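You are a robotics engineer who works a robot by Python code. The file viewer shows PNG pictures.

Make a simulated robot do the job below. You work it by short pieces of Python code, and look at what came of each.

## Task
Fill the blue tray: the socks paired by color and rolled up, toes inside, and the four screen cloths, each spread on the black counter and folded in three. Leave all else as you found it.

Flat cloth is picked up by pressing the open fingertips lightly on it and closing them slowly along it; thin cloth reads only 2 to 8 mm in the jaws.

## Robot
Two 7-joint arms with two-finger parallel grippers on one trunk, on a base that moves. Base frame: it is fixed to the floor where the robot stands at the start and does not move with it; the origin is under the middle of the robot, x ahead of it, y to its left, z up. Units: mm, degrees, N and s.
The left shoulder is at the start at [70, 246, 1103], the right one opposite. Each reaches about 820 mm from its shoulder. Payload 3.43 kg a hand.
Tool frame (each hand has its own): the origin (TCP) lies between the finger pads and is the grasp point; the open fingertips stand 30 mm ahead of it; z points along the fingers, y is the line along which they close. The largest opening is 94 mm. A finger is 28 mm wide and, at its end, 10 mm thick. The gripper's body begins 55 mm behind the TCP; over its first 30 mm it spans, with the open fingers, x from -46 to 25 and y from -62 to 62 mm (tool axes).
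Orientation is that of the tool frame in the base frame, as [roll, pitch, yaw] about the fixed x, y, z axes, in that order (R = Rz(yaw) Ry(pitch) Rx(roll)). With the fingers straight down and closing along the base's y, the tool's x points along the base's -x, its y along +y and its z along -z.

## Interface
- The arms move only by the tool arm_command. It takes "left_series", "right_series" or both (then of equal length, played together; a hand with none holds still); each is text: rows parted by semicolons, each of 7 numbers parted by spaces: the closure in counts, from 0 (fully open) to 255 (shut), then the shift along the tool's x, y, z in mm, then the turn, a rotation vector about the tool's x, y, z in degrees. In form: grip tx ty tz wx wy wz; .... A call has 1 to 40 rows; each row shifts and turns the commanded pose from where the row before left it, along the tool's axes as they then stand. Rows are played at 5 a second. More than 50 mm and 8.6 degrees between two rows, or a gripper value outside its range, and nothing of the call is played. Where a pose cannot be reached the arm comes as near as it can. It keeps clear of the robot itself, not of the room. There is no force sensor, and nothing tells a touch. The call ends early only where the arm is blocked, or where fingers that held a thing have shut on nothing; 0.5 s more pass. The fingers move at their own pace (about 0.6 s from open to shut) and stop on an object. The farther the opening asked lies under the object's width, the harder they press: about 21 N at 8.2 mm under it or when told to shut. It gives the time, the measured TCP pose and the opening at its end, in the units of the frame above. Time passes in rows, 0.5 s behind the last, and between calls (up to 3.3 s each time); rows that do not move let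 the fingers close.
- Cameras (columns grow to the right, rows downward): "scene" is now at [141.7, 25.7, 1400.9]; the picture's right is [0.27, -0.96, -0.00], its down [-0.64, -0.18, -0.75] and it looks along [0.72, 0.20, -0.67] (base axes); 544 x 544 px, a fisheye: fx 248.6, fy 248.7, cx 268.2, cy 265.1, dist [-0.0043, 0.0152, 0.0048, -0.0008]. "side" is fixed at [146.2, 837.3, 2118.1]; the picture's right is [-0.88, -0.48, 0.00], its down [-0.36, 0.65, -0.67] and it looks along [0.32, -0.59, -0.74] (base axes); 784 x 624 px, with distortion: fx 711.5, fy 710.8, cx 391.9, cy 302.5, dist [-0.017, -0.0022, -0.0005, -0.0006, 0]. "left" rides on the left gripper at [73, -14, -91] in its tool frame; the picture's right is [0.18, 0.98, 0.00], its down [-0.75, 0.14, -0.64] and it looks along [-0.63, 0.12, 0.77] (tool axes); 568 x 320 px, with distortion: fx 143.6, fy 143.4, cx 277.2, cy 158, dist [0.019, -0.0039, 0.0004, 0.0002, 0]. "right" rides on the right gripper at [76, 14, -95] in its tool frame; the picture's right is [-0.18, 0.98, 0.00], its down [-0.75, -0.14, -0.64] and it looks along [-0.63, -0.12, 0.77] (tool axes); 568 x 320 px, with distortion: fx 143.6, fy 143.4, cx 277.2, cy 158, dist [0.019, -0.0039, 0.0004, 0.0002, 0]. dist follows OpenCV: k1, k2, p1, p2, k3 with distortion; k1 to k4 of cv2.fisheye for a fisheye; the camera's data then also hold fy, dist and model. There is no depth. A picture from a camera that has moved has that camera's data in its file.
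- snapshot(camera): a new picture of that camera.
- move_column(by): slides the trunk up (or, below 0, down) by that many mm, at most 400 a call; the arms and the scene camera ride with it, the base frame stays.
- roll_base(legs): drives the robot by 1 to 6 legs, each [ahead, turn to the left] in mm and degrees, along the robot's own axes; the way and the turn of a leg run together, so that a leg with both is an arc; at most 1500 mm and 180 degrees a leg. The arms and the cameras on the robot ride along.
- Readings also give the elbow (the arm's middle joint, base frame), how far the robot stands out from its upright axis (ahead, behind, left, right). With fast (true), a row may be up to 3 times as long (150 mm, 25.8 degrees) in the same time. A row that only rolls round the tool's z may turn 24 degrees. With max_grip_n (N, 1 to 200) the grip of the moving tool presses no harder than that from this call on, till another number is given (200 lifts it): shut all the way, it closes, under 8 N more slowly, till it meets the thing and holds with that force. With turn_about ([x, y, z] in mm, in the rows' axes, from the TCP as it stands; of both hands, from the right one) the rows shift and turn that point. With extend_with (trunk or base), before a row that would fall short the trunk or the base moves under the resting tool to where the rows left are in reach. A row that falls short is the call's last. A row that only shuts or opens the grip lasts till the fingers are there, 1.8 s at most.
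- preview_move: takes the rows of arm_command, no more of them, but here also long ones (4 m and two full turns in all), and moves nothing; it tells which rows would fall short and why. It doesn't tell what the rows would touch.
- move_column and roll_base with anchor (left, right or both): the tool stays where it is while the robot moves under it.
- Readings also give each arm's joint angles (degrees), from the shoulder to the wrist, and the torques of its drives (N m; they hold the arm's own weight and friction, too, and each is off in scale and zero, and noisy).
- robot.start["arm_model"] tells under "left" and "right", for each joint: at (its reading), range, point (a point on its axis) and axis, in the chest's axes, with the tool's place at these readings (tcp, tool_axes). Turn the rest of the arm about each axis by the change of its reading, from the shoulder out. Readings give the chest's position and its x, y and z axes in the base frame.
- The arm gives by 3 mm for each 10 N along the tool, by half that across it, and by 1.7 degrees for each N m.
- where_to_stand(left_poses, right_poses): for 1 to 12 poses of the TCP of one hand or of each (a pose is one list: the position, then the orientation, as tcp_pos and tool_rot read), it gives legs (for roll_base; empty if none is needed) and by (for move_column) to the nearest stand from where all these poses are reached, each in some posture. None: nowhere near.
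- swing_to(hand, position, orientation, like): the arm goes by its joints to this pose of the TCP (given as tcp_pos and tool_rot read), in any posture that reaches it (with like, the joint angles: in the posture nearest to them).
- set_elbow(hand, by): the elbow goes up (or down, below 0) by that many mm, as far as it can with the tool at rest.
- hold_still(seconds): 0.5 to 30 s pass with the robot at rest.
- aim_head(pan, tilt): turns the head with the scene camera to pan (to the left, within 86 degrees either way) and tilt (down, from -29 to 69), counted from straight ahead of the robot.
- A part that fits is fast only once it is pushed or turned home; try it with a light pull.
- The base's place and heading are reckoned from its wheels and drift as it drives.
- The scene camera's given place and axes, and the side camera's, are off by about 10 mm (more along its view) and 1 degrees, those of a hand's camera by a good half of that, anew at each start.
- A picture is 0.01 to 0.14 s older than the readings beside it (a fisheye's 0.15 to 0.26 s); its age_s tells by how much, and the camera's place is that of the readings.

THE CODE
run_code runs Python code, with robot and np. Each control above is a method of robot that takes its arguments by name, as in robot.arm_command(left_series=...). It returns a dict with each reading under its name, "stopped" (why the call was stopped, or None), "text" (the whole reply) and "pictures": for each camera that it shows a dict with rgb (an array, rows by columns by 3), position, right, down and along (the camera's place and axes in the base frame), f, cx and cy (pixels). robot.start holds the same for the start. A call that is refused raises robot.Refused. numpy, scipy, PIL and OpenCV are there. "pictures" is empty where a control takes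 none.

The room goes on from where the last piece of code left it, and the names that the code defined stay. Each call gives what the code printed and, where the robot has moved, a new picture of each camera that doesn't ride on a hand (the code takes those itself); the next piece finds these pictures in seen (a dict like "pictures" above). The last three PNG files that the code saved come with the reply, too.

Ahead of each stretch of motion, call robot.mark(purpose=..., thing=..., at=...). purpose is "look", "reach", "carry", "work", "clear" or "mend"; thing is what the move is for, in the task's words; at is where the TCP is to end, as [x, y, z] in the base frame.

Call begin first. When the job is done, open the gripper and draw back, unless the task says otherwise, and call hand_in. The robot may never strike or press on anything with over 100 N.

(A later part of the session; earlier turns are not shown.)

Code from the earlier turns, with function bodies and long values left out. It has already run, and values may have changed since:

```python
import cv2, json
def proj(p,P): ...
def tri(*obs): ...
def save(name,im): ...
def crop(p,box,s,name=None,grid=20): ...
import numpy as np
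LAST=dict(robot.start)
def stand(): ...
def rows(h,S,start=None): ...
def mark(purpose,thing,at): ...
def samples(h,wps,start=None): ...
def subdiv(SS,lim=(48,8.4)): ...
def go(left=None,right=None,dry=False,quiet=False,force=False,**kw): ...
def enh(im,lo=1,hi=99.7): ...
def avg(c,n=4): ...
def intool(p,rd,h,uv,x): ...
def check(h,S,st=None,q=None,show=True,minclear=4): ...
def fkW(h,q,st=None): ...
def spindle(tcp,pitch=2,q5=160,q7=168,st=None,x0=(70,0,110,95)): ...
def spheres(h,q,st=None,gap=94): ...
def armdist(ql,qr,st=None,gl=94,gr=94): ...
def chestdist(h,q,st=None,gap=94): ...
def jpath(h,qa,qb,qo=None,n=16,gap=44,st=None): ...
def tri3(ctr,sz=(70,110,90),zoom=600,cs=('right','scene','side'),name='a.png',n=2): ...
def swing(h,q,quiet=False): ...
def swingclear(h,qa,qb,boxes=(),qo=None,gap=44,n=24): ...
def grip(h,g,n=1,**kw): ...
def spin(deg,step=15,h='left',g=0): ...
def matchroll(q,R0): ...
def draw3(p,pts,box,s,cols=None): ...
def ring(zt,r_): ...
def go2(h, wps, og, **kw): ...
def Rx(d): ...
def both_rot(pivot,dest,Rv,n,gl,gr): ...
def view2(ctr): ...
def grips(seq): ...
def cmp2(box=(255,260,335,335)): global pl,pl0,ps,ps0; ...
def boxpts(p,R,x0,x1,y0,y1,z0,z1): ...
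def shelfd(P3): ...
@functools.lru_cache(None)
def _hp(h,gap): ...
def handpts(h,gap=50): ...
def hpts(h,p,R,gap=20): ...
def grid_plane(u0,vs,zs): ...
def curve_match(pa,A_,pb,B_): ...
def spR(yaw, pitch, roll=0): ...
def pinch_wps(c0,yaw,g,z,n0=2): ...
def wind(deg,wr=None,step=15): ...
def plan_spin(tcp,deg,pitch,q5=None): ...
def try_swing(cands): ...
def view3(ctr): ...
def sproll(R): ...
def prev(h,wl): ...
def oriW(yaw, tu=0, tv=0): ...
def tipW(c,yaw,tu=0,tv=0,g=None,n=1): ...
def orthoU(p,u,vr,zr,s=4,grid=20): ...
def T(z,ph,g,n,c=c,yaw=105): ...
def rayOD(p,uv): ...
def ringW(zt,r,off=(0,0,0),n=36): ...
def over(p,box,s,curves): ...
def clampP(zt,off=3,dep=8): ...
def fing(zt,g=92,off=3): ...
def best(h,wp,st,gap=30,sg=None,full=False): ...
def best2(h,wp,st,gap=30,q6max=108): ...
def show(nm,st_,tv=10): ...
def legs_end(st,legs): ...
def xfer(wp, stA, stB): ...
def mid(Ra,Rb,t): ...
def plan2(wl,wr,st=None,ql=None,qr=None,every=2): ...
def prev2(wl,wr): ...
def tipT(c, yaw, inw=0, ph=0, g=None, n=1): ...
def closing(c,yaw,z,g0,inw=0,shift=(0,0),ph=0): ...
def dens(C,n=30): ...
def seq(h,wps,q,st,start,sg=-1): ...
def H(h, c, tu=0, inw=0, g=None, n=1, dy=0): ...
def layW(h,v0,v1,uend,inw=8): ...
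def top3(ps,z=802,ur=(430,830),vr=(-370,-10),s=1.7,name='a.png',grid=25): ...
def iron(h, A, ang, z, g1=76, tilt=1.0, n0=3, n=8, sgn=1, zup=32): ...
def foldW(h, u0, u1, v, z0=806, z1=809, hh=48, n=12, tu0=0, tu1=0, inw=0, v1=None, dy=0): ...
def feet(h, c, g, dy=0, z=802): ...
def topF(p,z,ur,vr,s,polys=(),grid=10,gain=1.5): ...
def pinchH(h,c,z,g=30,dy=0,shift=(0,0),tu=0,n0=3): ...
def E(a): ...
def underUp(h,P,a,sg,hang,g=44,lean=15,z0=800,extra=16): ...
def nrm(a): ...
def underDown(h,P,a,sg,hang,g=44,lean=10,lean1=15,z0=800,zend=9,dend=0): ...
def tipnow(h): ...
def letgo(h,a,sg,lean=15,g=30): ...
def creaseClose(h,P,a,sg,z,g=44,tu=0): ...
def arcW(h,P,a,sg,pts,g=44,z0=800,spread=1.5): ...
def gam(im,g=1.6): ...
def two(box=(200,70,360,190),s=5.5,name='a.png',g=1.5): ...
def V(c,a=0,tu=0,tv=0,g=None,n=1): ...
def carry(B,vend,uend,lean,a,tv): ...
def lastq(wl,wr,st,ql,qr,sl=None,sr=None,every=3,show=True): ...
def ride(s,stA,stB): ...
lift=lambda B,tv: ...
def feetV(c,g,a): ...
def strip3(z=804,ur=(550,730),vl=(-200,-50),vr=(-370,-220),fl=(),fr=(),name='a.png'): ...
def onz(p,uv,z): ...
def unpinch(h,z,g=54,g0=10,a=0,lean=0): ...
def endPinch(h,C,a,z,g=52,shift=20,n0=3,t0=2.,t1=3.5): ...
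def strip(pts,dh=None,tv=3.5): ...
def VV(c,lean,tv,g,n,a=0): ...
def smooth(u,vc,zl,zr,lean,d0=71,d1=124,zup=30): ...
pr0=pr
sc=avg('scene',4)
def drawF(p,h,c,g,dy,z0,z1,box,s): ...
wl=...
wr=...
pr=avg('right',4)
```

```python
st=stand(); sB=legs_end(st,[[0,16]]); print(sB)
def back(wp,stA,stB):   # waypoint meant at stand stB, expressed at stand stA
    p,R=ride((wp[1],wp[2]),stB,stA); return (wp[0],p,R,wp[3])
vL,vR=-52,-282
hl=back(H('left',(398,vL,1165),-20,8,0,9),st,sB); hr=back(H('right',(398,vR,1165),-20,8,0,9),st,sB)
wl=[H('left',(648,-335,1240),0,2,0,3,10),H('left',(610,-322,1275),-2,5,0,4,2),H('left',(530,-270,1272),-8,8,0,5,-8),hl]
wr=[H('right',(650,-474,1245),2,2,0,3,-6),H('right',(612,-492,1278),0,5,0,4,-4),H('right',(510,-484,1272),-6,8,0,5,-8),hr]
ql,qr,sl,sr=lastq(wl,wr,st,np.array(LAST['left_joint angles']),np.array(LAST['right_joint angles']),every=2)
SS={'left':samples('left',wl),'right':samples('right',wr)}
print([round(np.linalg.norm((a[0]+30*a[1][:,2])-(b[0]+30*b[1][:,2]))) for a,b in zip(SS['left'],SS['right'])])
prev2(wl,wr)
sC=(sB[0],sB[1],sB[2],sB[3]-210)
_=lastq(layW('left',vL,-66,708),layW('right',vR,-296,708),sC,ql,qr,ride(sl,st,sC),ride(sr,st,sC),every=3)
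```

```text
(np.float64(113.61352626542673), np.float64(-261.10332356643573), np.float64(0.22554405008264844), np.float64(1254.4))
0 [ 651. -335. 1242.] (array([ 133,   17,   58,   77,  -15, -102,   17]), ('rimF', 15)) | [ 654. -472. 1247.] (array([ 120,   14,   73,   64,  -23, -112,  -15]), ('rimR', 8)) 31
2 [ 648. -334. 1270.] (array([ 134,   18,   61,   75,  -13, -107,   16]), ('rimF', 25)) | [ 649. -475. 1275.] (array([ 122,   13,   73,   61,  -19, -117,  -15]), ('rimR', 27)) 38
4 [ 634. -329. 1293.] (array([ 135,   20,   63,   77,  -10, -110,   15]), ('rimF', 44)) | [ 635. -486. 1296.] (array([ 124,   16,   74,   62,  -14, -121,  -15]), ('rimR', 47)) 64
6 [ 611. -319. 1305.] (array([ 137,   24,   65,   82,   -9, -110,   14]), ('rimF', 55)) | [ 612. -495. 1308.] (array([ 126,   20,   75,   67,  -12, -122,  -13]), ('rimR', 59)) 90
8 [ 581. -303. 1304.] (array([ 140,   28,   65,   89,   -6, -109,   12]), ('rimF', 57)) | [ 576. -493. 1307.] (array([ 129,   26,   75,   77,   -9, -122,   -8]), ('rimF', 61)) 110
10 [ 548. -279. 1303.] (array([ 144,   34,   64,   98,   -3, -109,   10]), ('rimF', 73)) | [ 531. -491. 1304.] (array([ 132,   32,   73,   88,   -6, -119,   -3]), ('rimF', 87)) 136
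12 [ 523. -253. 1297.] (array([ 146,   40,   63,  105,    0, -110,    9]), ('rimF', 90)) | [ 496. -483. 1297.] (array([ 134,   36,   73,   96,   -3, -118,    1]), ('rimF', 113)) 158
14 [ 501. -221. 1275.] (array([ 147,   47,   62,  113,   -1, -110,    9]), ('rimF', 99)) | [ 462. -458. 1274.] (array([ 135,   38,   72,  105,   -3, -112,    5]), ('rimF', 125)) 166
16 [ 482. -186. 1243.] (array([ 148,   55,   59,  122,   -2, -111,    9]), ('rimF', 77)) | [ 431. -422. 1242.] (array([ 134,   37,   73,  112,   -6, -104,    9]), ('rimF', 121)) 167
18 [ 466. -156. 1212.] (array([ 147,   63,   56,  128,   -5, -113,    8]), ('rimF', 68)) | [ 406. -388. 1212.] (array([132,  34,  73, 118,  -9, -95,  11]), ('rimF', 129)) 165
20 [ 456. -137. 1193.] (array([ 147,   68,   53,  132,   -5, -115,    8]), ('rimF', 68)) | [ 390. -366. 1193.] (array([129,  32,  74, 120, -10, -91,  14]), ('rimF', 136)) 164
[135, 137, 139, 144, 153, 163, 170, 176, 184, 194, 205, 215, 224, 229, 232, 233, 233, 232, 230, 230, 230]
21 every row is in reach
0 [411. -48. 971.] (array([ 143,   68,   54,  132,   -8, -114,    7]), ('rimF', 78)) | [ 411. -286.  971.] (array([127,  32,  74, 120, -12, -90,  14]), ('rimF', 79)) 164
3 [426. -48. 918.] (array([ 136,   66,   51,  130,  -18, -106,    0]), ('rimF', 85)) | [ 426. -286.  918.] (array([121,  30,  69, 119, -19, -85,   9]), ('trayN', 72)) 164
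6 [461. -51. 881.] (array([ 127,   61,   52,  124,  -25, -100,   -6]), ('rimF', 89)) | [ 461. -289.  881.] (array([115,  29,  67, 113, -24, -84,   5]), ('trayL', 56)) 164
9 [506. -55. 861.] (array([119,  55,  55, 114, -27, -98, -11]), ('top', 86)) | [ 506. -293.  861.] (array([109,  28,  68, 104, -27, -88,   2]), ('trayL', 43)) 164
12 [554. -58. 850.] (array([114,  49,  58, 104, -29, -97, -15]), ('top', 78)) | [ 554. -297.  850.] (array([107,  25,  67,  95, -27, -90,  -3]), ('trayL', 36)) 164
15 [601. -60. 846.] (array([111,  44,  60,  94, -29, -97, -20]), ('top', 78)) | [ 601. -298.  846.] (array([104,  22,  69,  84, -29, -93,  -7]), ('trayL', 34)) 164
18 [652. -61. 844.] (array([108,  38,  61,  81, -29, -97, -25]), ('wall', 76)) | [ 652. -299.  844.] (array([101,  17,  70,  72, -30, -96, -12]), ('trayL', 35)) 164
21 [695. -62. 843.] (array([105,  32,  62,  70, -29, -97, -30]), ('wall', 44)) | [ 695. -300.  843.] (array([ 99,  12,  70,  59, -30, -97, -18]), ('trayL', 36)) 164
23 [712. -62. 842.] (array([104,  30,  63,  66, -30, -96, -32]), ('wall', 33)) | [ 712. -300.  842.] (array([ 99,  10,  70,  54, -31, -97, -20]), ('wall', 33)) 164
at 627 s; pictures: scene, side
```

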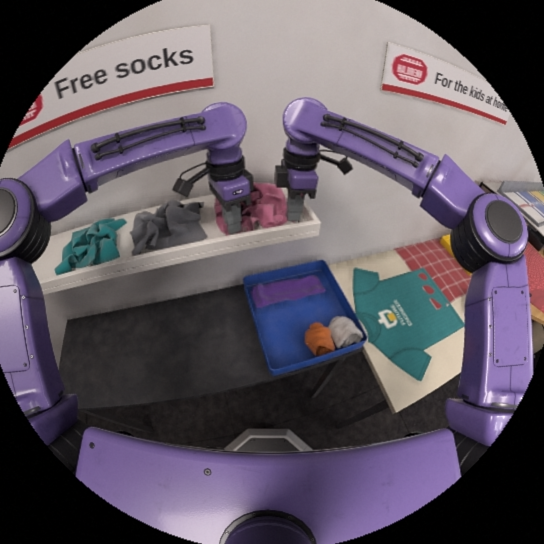

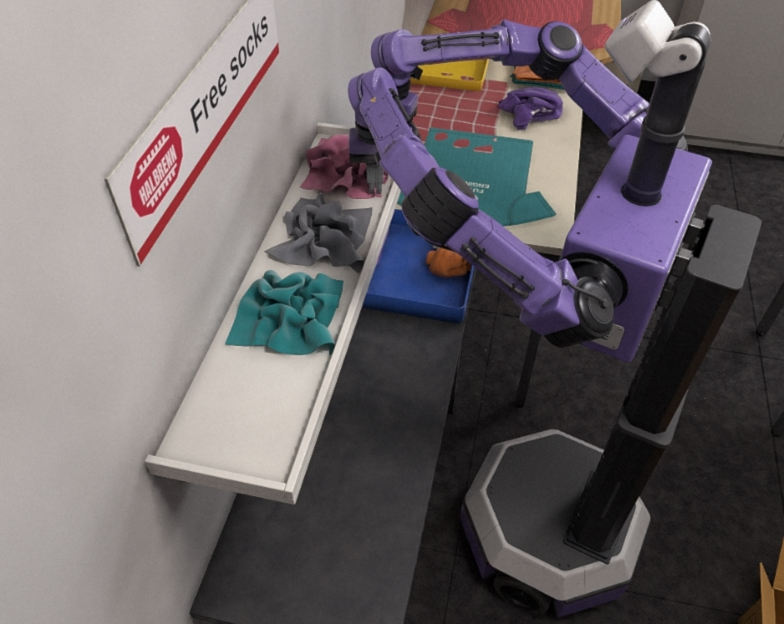

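```python
hl=(7,)+hl[1:]; hr=(7,)+hr[1:]
wl=[H('left',(648,-336,1238),0,2,0,3,10),H('left',(605,-330,1262),0,5,0,4,4),H('left',(515,-322,1262),-5,8,0,5,-2),H('left',(440,-290,1235),-10,8,0,5,-8),hl]
wr=[H('right',(650,-473,1243),3,2,0,3,-6),H('right',(606,-495,1264),4,5,0,4,-4),H('right',(505,-535,1262),-2,8,0,5,-4),H('right',(402,-514,1235),-10,8,0,5,-10),hr]
ql,qr,sl,sr=lastq(wl,wr,st,np.array(LAST['left_joint angles']),np.array(LAST['right_joint angles']),every=2)
SS={'left':samples('left',wl),'right':samples('right',wr)}
dd=[round(np.linalg.norm((a[0]+30*a[1][:,2])-(b[0]+30*b[1][:,2]))) for a,b in zip(SS['left'],SS['right'])]; print(dd)
r=robot.preview_move(left_series=rows('left',subdiv(SS)['left'])[0],right_series=rows('right',subdiv(SS)['right'])[0]); print(r['text'][:300])
if max(dd)<236 and 'every row is in reach' in r['text']:
    mark('carry','pink screen cloth',(708,-181,843))
    go(left=wl,right=wr,force=True)
    pl=avg('left',3); pr=avg('right',3); sc=avg('scene',3); sd=avg('side',3)
    save('a.png',np.hstack([enh(crop(sc,(90,180,350,440),3.4),.5,99.9),enh(crop(sd,(320,130,580,390),3.4),.5,99.9)]))
    two((190,60,370,200),5,'b.png',1.0)
```

```text
0 [ 651. -335. 1242.] (array([ 133,   17,   58,   77,  -15, -102,   17]), ('rimF', 15)) | [ 654. -471. 1247.] (array([ 120,   14,   74,   64,  -24, -112,  -15]), ('rimR', 8)) 30
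2 [ 648. -335. 1268.] (array([ 133,   17,   61,   75,  -13, -107,   16]), ('rimF', 23)) | [ 648. -474. 1273.] (array([ 122,   14,   75,   62,  -21, -116,  -14]), ('rimR', 25)) 35
4 [ 632. -332. 1284.] (array([ 135,   20,   63,   79,  -12, -107,   16]), ('rimF', 35)) | [ 631. -483. 1287.] (array([ 124,   19,   76,   68,  -20, -116,  -14]), ('rimF', 38)) 58
6 [ 605. -327. 1292.] (array([ 137,   24,   65,   85,  -13, -106,   16]), ('rimF', 43)) | [ 604. -497. 1294.] (array([ 125,   26,   77,   77,  -20, -116,  -13]), ('rimF', 45)) 83
8 [ 572. -324. 1292.] (array([ 139,   27,   67,   92,  -11, -105,   17]), ('rimF', 49)) | [ 569. -517. 1293.] (array([ 128,   33,   76,   84,  -16, -117,  -12]), ('rimF', 54)) 111
10 [ 535. -320. 1292.] (array([ 139,   30,   70,   99,  -10, -104,   19]), ('rimF', 76)) | [ 526. -536. 1292.] (array([ 131,   41,   74,   93,  -12, -119,  -10]), ('rimF', 84)) 138
12 [ 500. -314. 1290.] (array([ 141,   33,   71,  105,   -8, -102,   20]), ('rimF', 107)) | [ 483. -538. 1289.] (array([ 136,   46,   72,  101,   -8, -119,   -6]), ('rimF', 122)) 149
14 [ 463. -303. 1279.] (array([ 140,   36,   74,  112,   -7, -101,   22]), ('rimF', 127)) | [ 435. -531. 1279.] (array([ 139,   52,   70,  111,   -5, -119,    1]), ('rimF', 152)) 155
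16 [ 446. -287. 1264.] (array([ 140,   39,   74,  117,   -7, -100,   21]), ('rimF', 124)) | [ 406. -519. 1264.] (array([ 139,   55,   71,  118,   -3, -119,    7]), ('rimF', 159)) 161
18 [ 447. -251. 1245.] (array([ 140,   46,   71,  122,   -6, -102,   17]), ('rimF', 106)) | [ 399. -486. 1245.] (array([ 136,   51,   72,  120,   -5, -112,    9]), ('rimF', 152)) 165
20 [ 451. -197. 1220.] (array([ 140,   57,   66,  128,   -6, -107,   14]), ('rimF', 86)) | [ 394. -430. 1220.] (array([ 133,   43,   73,  122,   -8, -101,   11]), ('rimF', 144)) 165
22 [ 455. -151. 1199.] (array([ 137,   68,   65,  131,   -6, -117,   13]), ('rimF', 74)) | [ 391. -380. 1199.] (array([129,  35,  75, 121, -10, -94,  14]), ('rimF', 139)) 164
23 [ 456. -137. 1193.] (array([ 138,   70,   62,  132,   -5, -119,   12]), ('rimF', 68)) | [ 390. -366. 1193.] (array([127,  33,  76, 120, -11, -92,  16]), ('rimF', 136)) 164
[135, 136, 137, 141, 148, 156, 165, 175, 187, 198, 208, 213, 216, 219, 221, 224, 227, 230, 231, 231, 231, 231, 230, 230]
every row is in reach
STOPPED: stopped in row 3 (right hand): the held thing left the tool; the commanded pose is now the measured one
MSG ['stopped in row 3 (right hand): the held thing left the tool; the commanded pose is now the measured one']
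t 628.0 stand [ 113.4 -261.   -15.8 1254.4]
left [ 648.7 -335.6 1263. ] ypr [-79.4   1.9   0.1] gap 2.7 dcmd [0. 0. 0.] q [ 134.   17.   59.   76.  -13. -105.   16.] ('rimF', 21, array([ 471.,  -44., 1441.]))
right [ 649.7 -472.4 1267.2] ypr [83.5  1.9 -2.8] gap 0.0 dcmd [0. 0. 0.] q [ 122.   14.   73.   62.  -21. -115.  -15.] ('rimR', 21, array([ 342., -623., 1400.]))
Traceback (most recent call last):
  File "code294", line 10, in <module>
    go(left=wl,right=wr,force=True)
    ~~^^^^^^^^^^^^^^^^^^^^^^^^^^^^^
  File "code38", line 36, in go
    sync(tuple(SS)); status(); raise Short('call ended early')
                               ^^^^^^^^^^^^^^^^^^^^^^^^^^^^^^^
Short: call ended early
at 628 s; pictures: scene, side
```

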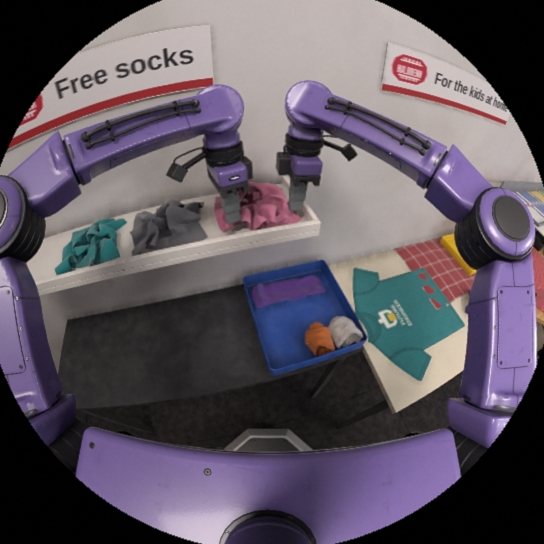

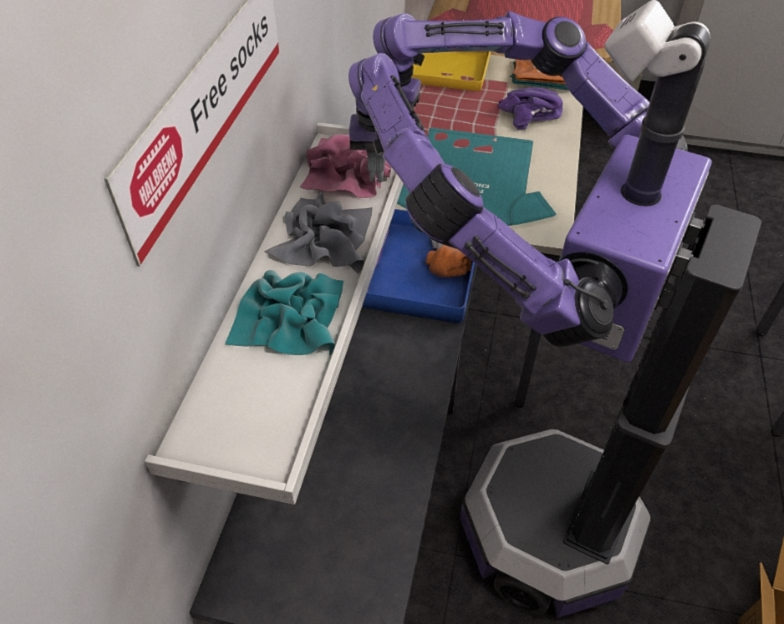

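```python
pl=avg('left',5); pr=avg('right',5); sc=avg('scene',5)
save('a.png',np.hstack([topF(pr,1202,(600,740),(-520,-380),6,gain=1.0),enh(crop(pr,(200,80,320,200),7),.5,99.9)]))
save('b.png',enh(crop(sc,(210,170,320,245),12),.5,99.9))
```

```text
at 628 s; pictures: a.png, b.png
```

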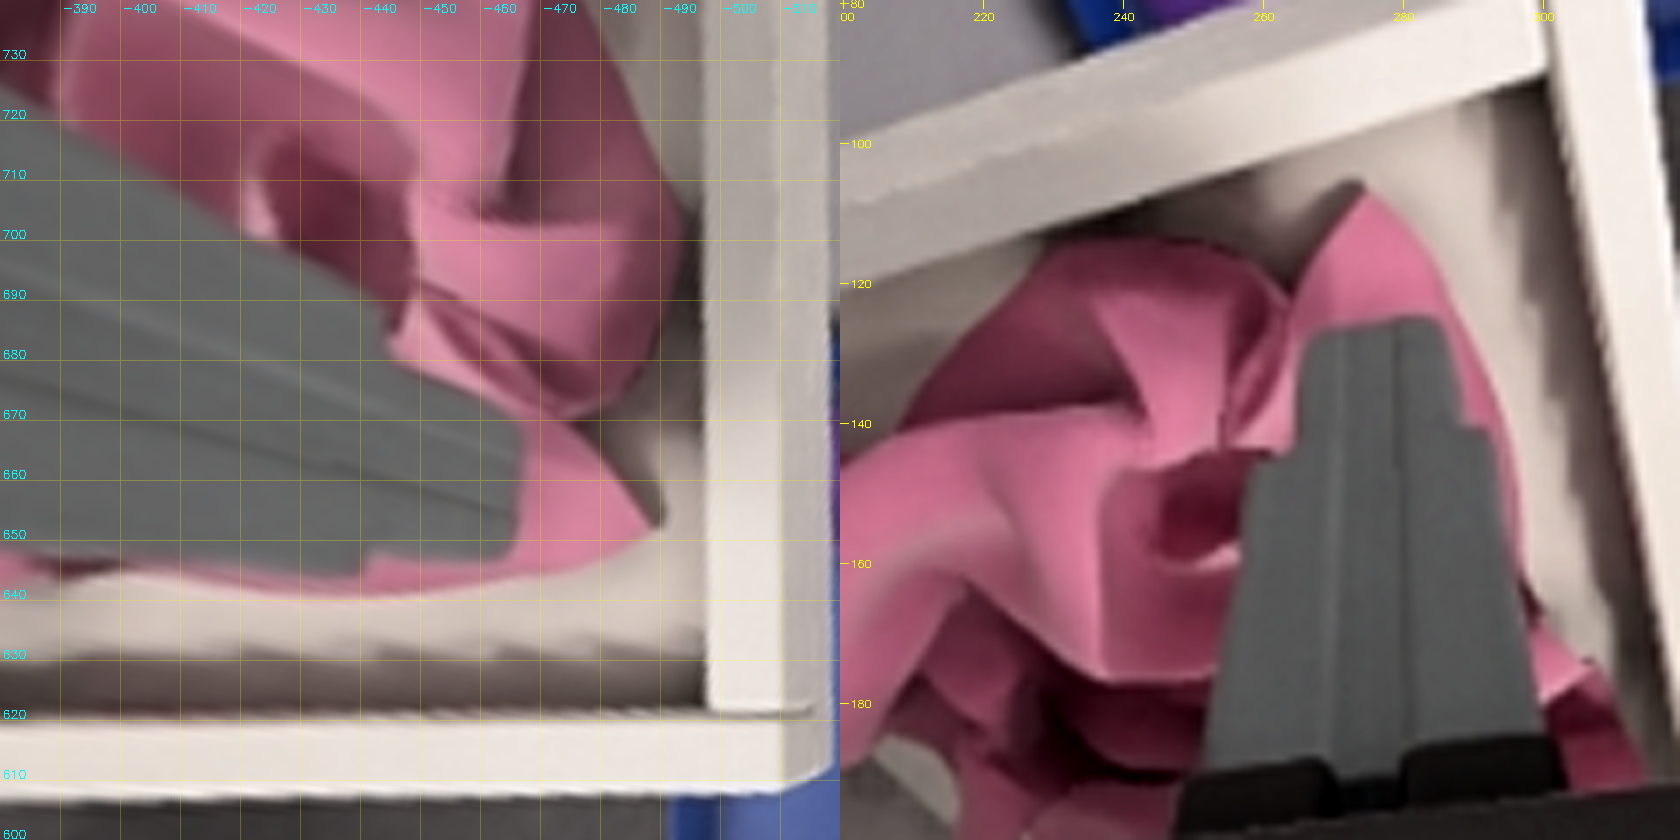

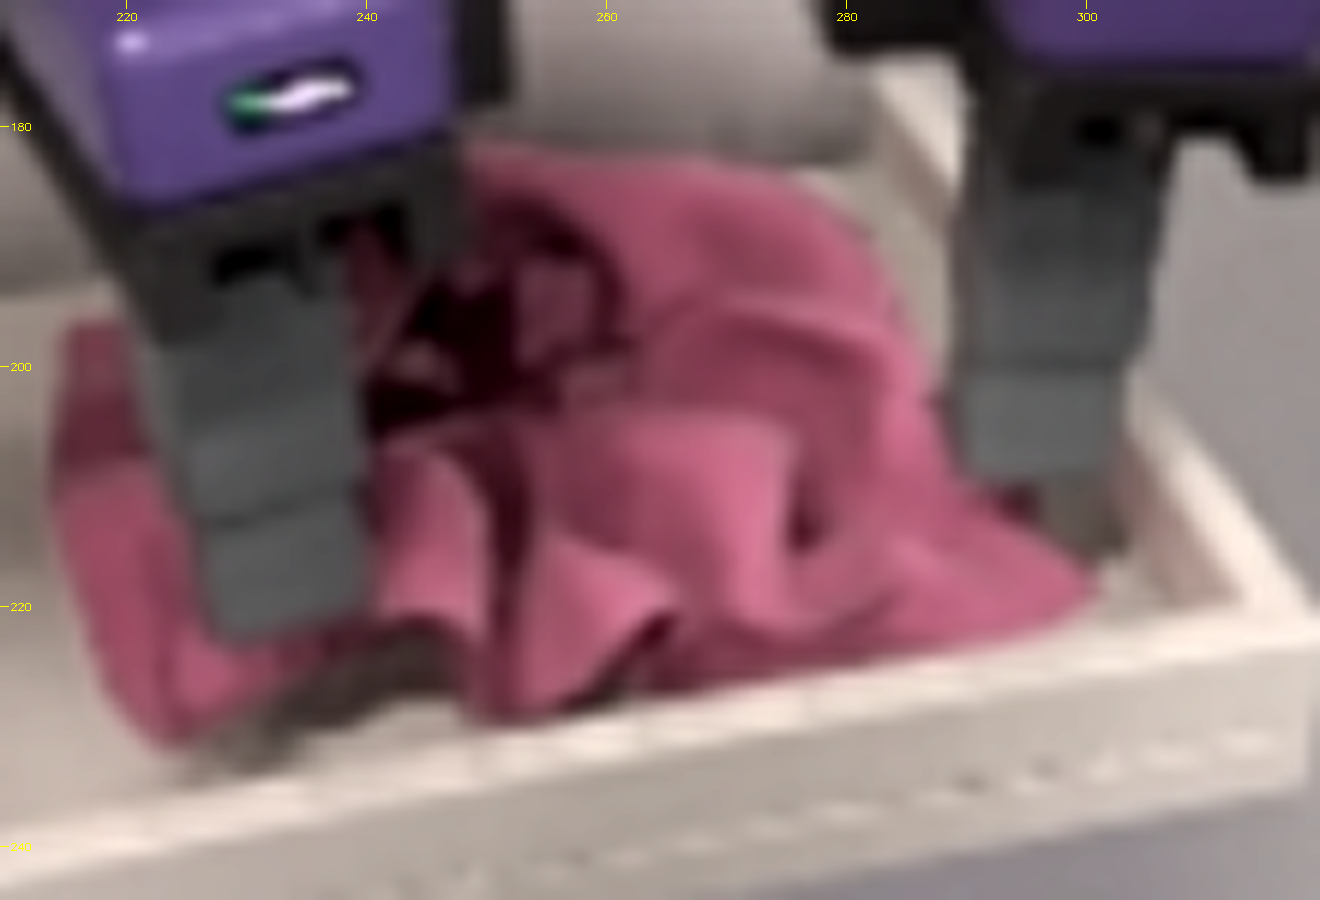

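```python
e=E(12); A=np.array([651.5,-467.5])   # inner face of the near finger
def RW(d,z,tu,g,n): return H('right',(*(A+e*d),z),tu,1,g,n,12)
wr=[RW(4,1218,2,8,4),RW(4,1200.6,2,8,3),RW(22,1201.0,1.5,44,6),RW(22,1200.2,0,44,2),RW(35,1200.4,0,14,7),RW(39,1201.0,0,0,1),RW(40,1202,0,0,3)]
wl=[(sum(w[0] for w in wr),None,None,0)]
_=lastq(wl,wr,stand(),np.array(LAST['left_joint angles']),np.array(LAST['right_joint angles']),every=3)
mark('mend','pink screen cloth, near-right corner',(690,-459,1232))
go(right=wr[:4],force=True)
pr=avg('right',4); sc=avg('scene',4)
save('a.png',np.hstack([enh(crop(pr,(215,80,335,180),7.4),.5,99.9),enh(crop(sc,(240,170,340,270),7.4),.5,99.9)]))
```

```text
0 [ 649. -336. 1263.] (array([ 134,   17,   58,   75,  -12, -104,   15]), ('rimF', 20)) | [ 651. -471. 1264.] (array([ 121,   13,   74,   62,  -21, -116,  -19]), ('rimR', 18)) 31
3 [ 649. -336. 1263.] (array([ 134,   17,   58,   75,  -12, -104,   15]), ('rimF', 20)) | [ 654. -467. 1248.] (array([ 117,   13,   79,   61,  -25, -118,  -30]), ('rimR', 11)) 27
6 [ 649. -336. 1263.] (array([ 134,   17,   58,   75,  -12, -104,   15]), ('rimF', 20)) | [ 654. -467. 1231.] (array([ 115,   14,   78,   64,  -27, -115,  -31]), ('shelf', 10)) 30
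9 [ 649. -336. 1263.] (array([ 134,   17,   58,   75,  -12, -104,   15]), ('rimF', 20)) | [ 663. -466. 1231.] (array([ 115,   12,   78,   60,  -27, -116,  -32]), ('shelf', 10)) 29
12 [ 649. -336. 1263.] (array([ 134,   17,   58,   75,  -12, -104,   15]), ('rimF', 20)) | [ 672. -464. 1231.] (array([ 113,    9,   79,   55,  -27, -118,  -33]), ('shelf', 10)) 28
15 [ 649. -336. 1263.] (array([ 134,   17,   58,   75,  -12, -104,   15]), ('rimF', 20)) | [ 674. -463. 1230.] (array([ 114,    7,   77,   52,  -24, -120,  -33]), ('shelf', 10)) 28
18 [ 649. -336. 1263.] (array([ 134,   17,   58,   75,  -12, -104,   15]), ('rimF', 20)) | [ 679. -462. 1230.] (array([ 114,    6,   76,   50,  -23, -120,  -34]), ('shelf', 10)) 28
21 [ 649. -336. 1263.] (array([ 134,   17,   58,   75,  -12, -104,   15]), ('rimF', 20)) | [ 686. -461. 1230.] (array([ 114,    3,   74,   45,  -21, -120,  -36]), ('shelf', 10)) 28
24 [ 649. -336. 1263.] (array([ 134,   17,   58,   75,  -12, -104,   15]), ('rimF', 20)) | [ 691. -460. 1232.] (array([ 113,    2,   75,   42,  -21, -121,  -37]), ('shelf', 12)) 28
25 [ 649. -336. 1263.] (array([ 134,   17,   58,   75,  -12, -104,   15]), ('rimF', 20)) | [ 691. -460. 1232.] (array([ 113,    1,   75,   42,  -21, -121,  -37]), ('shelf', 12)) 28
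t 631.9 stand [ 112.4 -260.9  -15.8 1254.5]
left [ 647.8 -335.6 1263.2] ypr [-79.4   1.9   0.2] gap 2.7 dcmd [-0.9  0.1  0.2] q [ 134.   17.   59.   76.  -13. -105.   16.] ('rimF', 20, array([ 470.,  -44., 1441.]))
right [ 672.7 -463.3 1232.6] ypr [102.    1.   -0.4] gap 43.2 dcmd [-0.5  0.1  2.4] q [ 115.    7.   75.   53.  -22. -118.  -35.] ('rimR', 11, array([ 367., -597., 1372.]))
at 632 s; pictures: scene, side, a.png
```

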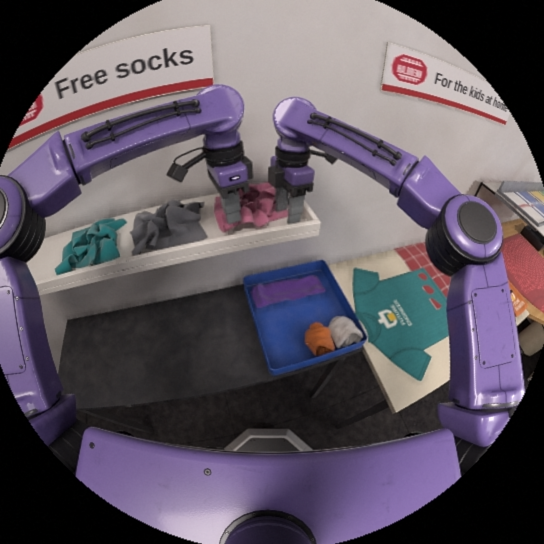

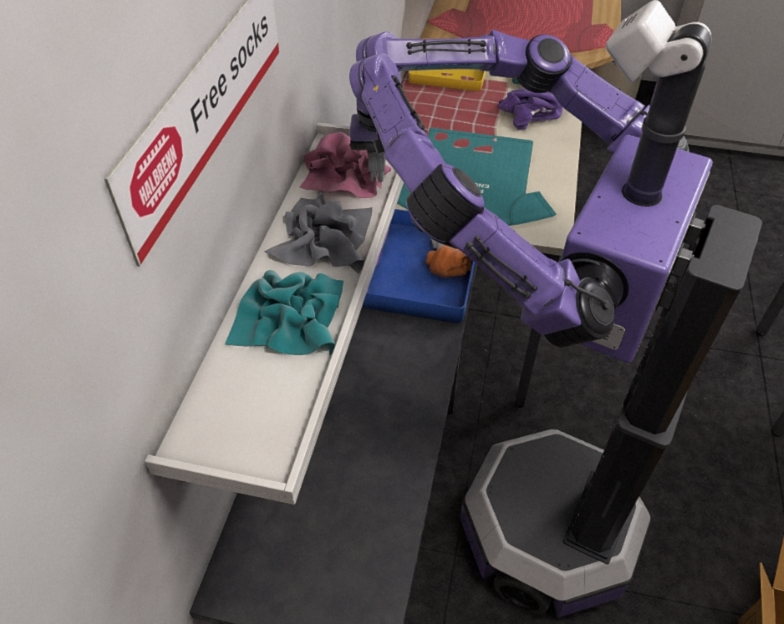

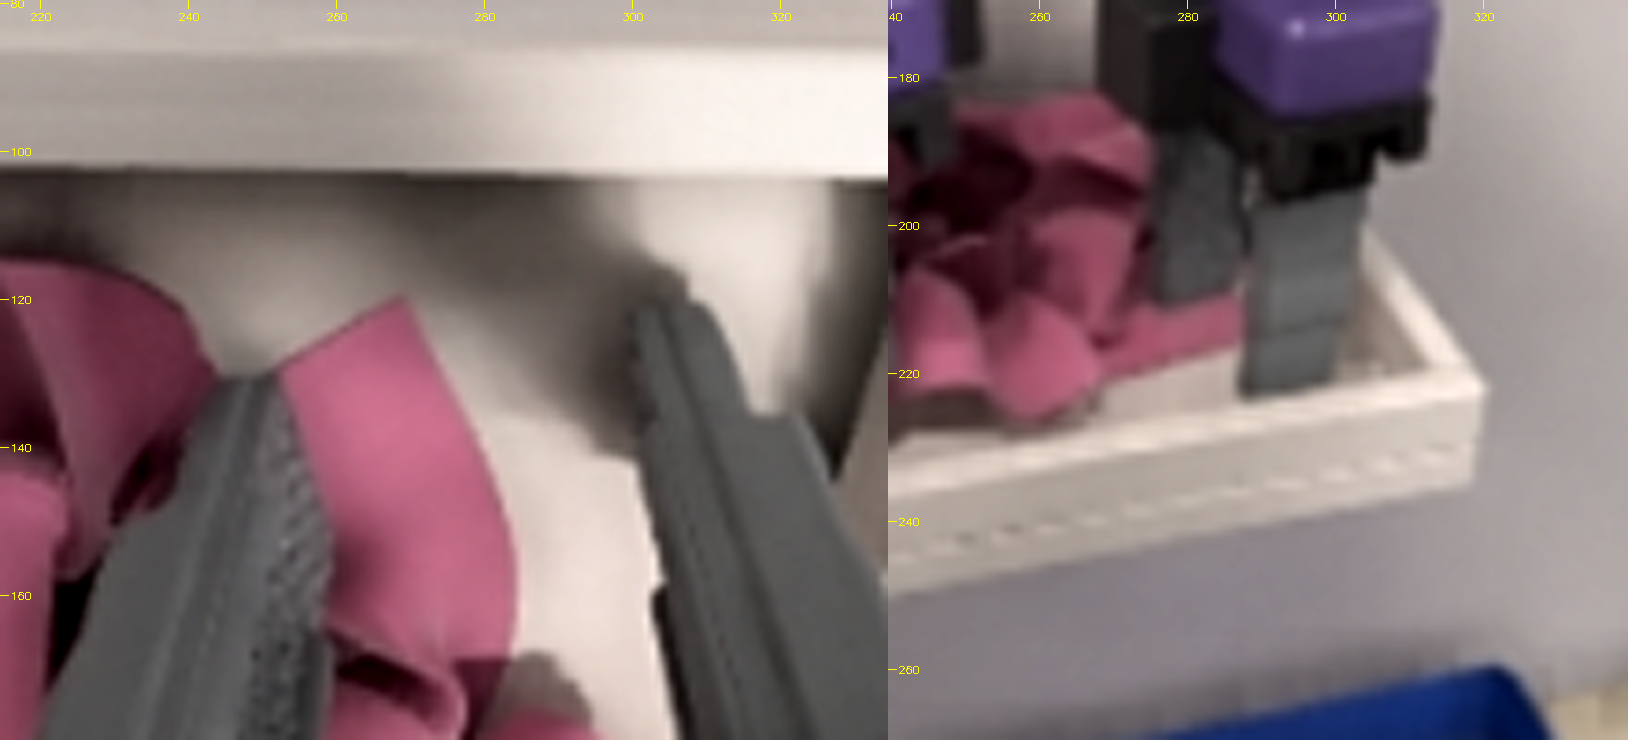

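```python
wr=[RW(3,1200.6,-1,20,6),RW(3,1203,-1,20,1),RW(8,1222,0,26,2),RW(20,1232,1,42,2)]
go(right=wr,force=True)
pr=avg('right',5); sc=avg('scene',4)
save('a.png',np.hstack([topF(pr,1202,(600,740),(-520,-380),6,feet('right',A+e*22,42,12),gain=1.0),enh(crop(pr,(205,80,325,200),7),.5,99.9)]))
save('b.png',enh(crop(sc,(210,170,320,245),10),.5,99.9))
```

```text
t 634.6 stand [ 113.9 -260.9  -15.8 1254.3]
left [ 649.4 -335.5 1262.7] ypr [-79.4   1.9   0.1] gap 2.7 dcmd [ 0.7  0.1 -0.3] q [ 134.   17.   59.   76.  -13. -105.   16.] ('rimF', 21, array([ 471.,  -44., 1441.]))
right [ 671.6 -463.5 1261.9] ypr [102.1   1.1  -0.7] gap 41.9 dcmd [ 0.9  0.4 -0.1] q [ 117.    6.   76.   50.  -19. -123.  -33.] ('rimR', 17, array([ 365., -590., 1382.]))
at 635 s; pictures: scene, side, a.png, b.png
```

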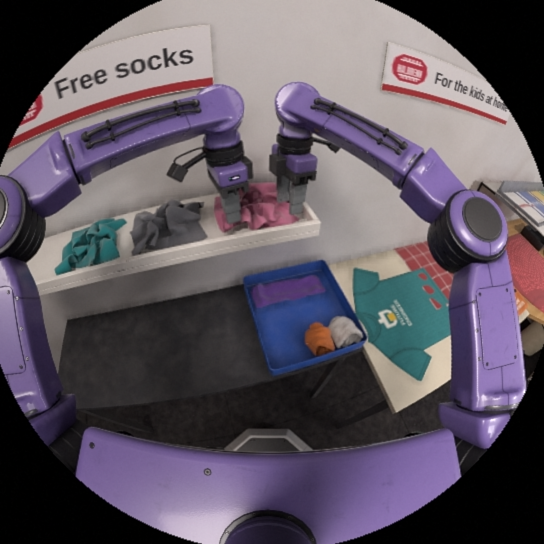

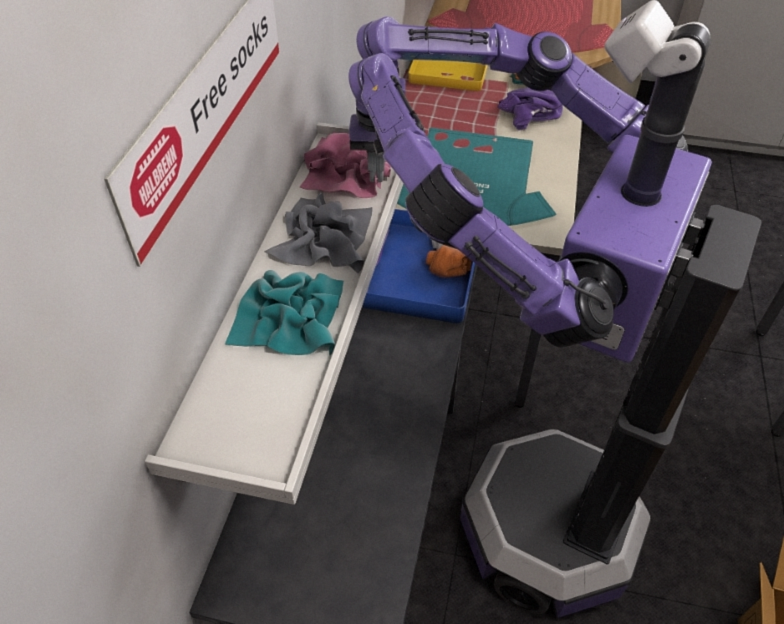

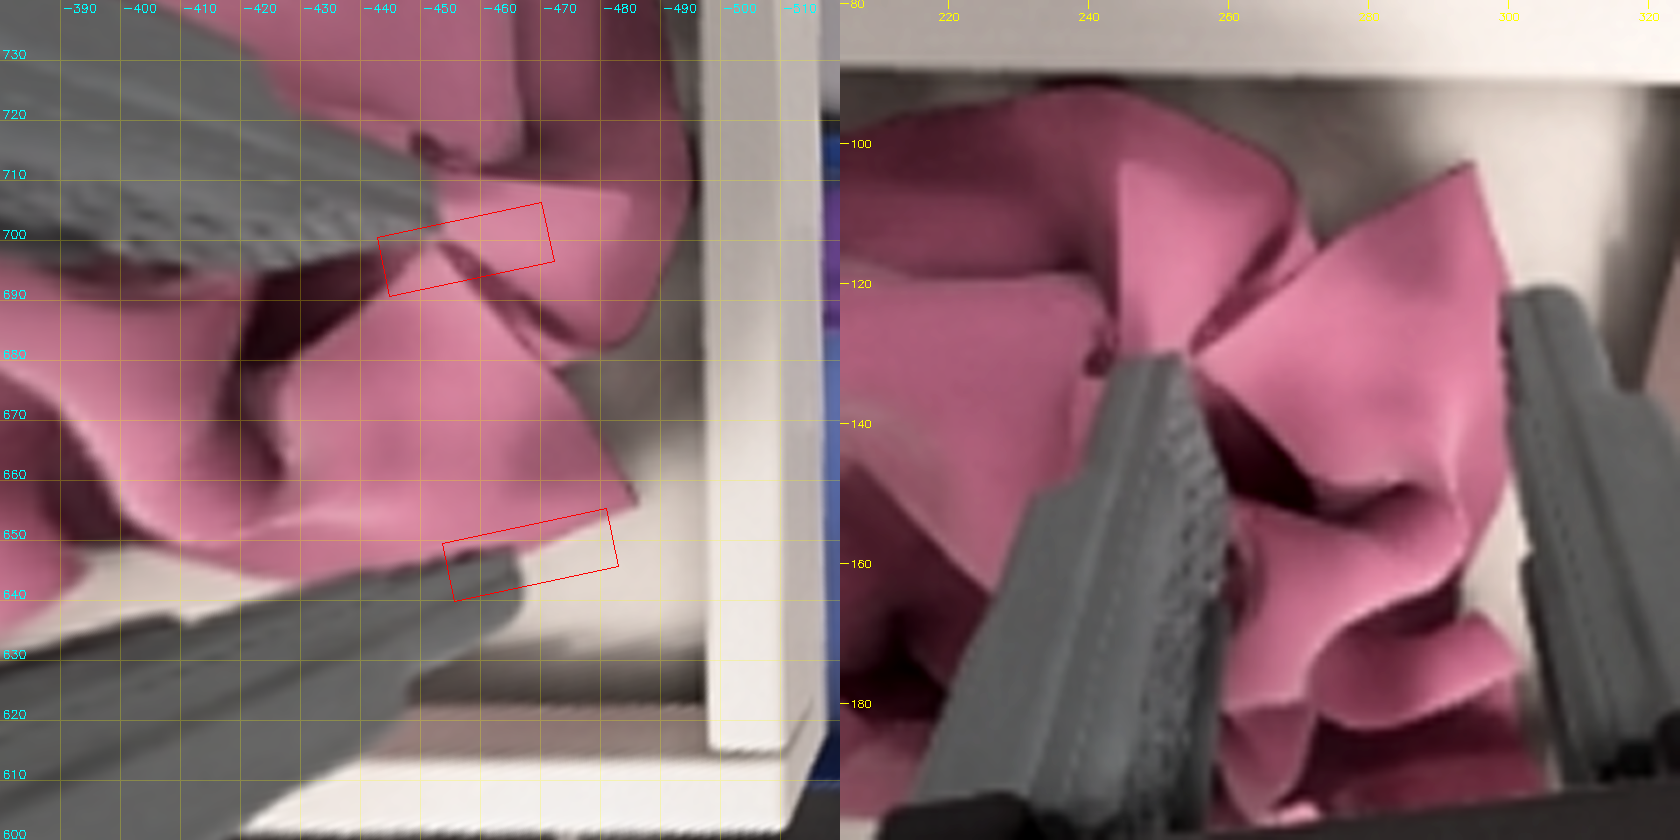

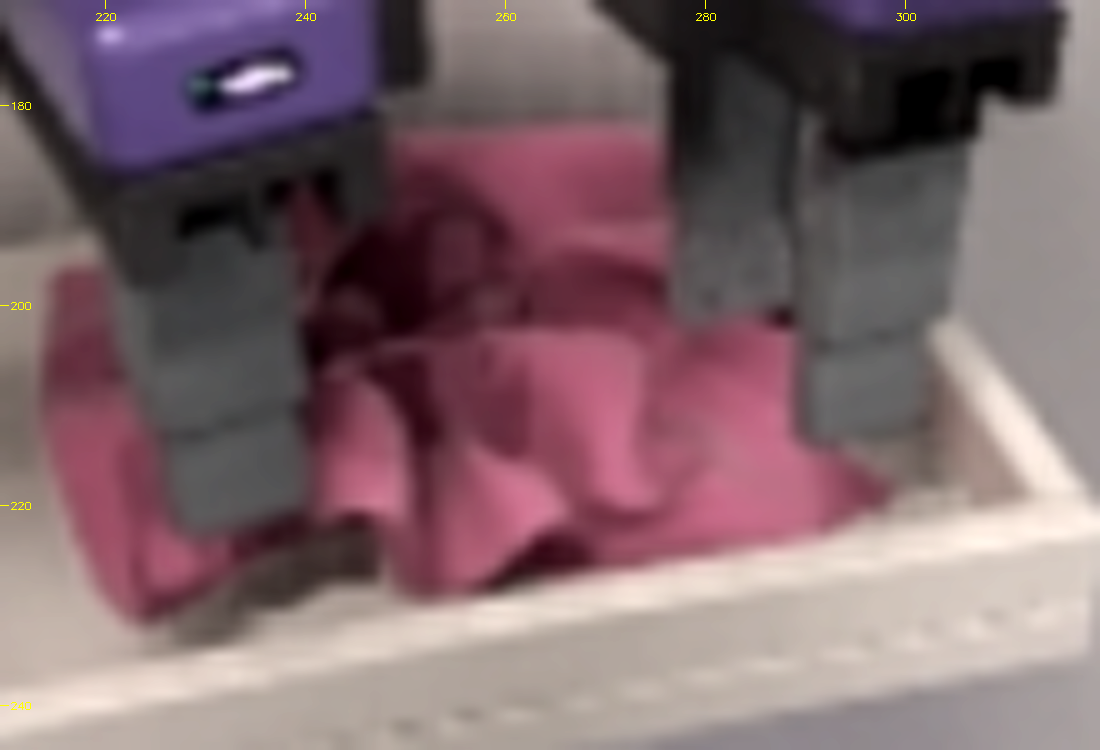

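```python
e=E(16); A=np.array([654.5,-467.5])
def RW(d,z,tu,g,n): return H('right',(*(A+e*d),z),tu,1,g,n,16)
go(right=[RW(17,1220,3.5,34,2),RW(17,1202.0,3.5,34,4)],force=True)
pr=avg('right',5); sc=avg('scene',4)
save('a.png',np.hstack([enh(crop(pr,(215,80,335,180),7.4),.5,99.9),enh(crop(sc,(240,170,340,270),7.4),.5,99.9)]))
```

```text
t 636.3 stand [ 113.3 -261.   -15.8 1254.4]
left [ 648.7 -335.6 1262.9] ypr [-79.4   1.9   0.1] gap 2.7 dcmd [ 0.   0.  -0.1] q [ 134.   17.   59.   76.  -13. -105.   16.] ('rimF', 21, array([ 471.,  -44., 1441.]))
right [ 669.2 -463.7 1233. ] ypr [106.1   1.   -3.4] gap 33.8 dcmd [0.  0.1 1.1] q [ 116.   11.   77.   59.  -27. -113.  -38.] ('rimR', 10, array([ 360., -615., 1374.]))
at 636 s; pictures: scene, side, a.png
```

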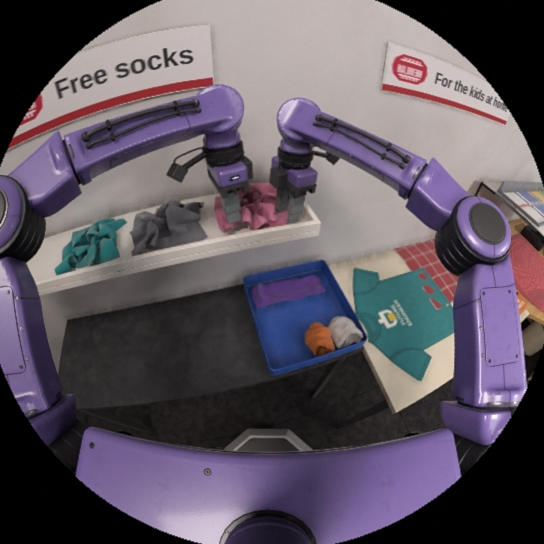

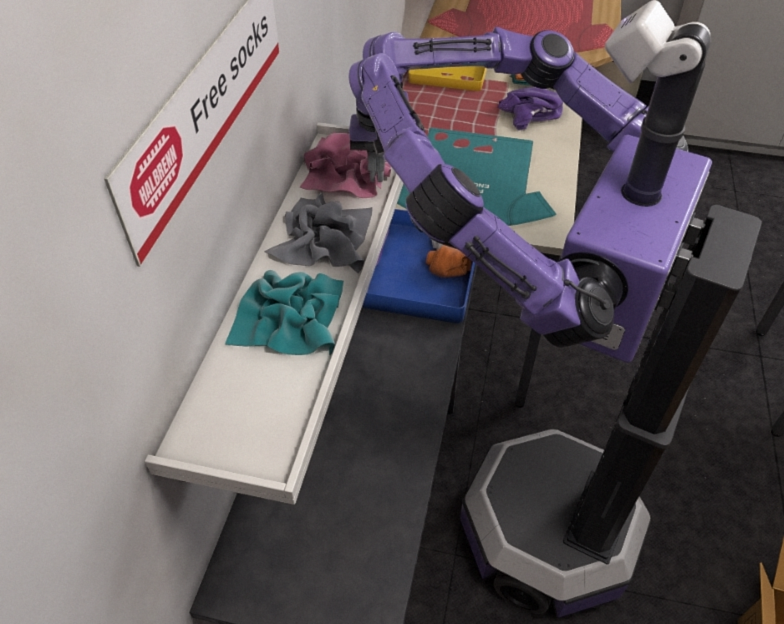

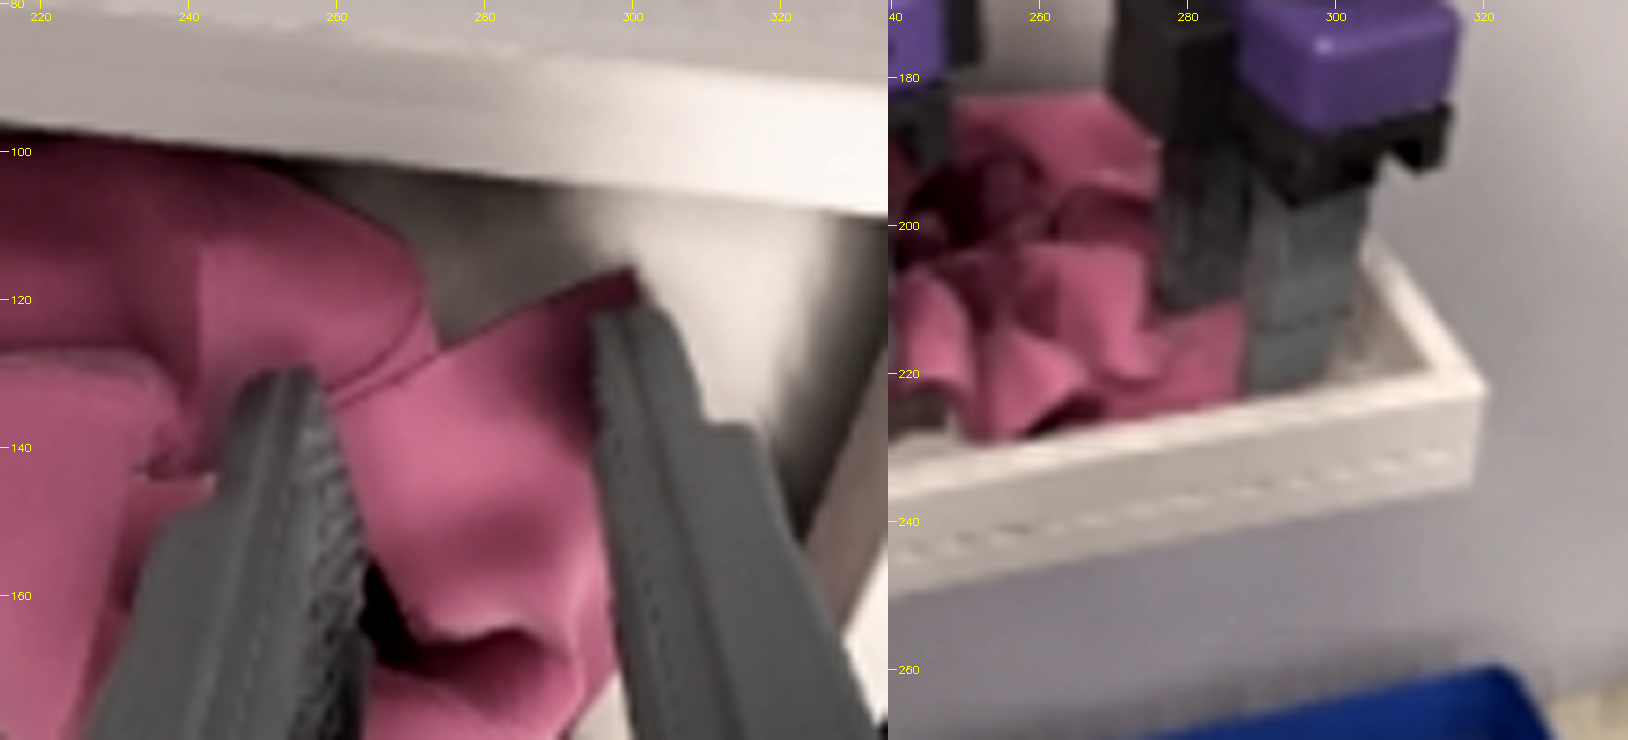

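```python
go(right=[RW(17,1201.0,3.5,34,1),RW(26,1201.3,4.5,14,6),RW(30,1202.5,4.5,0,1),RW(30,1204,3,0,3)],force=True)
pr=avg('right',5); sc=avg('scene',4)
save('a.png',np.hstack([enh(crop(pr,(215,80,335,180),7.4),.5,99.9),enh(crop(sc,(240,170,340,270),7.4),.5,99.9)]))
```

```text
t 638.9 stand [ 113.6 -260.9  -15.8 1254.7]
left [ 649.  -335.5 1262.8] ypr [-79.4   1.9   0.1] gap 2.7 dcmd [ 0.2  0.1 -0.2] q [ 134.   17.   59.   76.  -13. -105.   16.] ('rimF', 21, array([ 471.,  -44., 1441.]))
right [ 682.8 -460.3 1234.4] ypr [105.9   1.   -3.2] gap 2.4 dcmd [ 0.8 -0.2  0.4] q [ 114.    8.   78.   52.  -27. -116.  -39.] ('shelf', 14, array([ 370., -598., 1367.]))
at 639 s; pictures: scene, side, a.png
```

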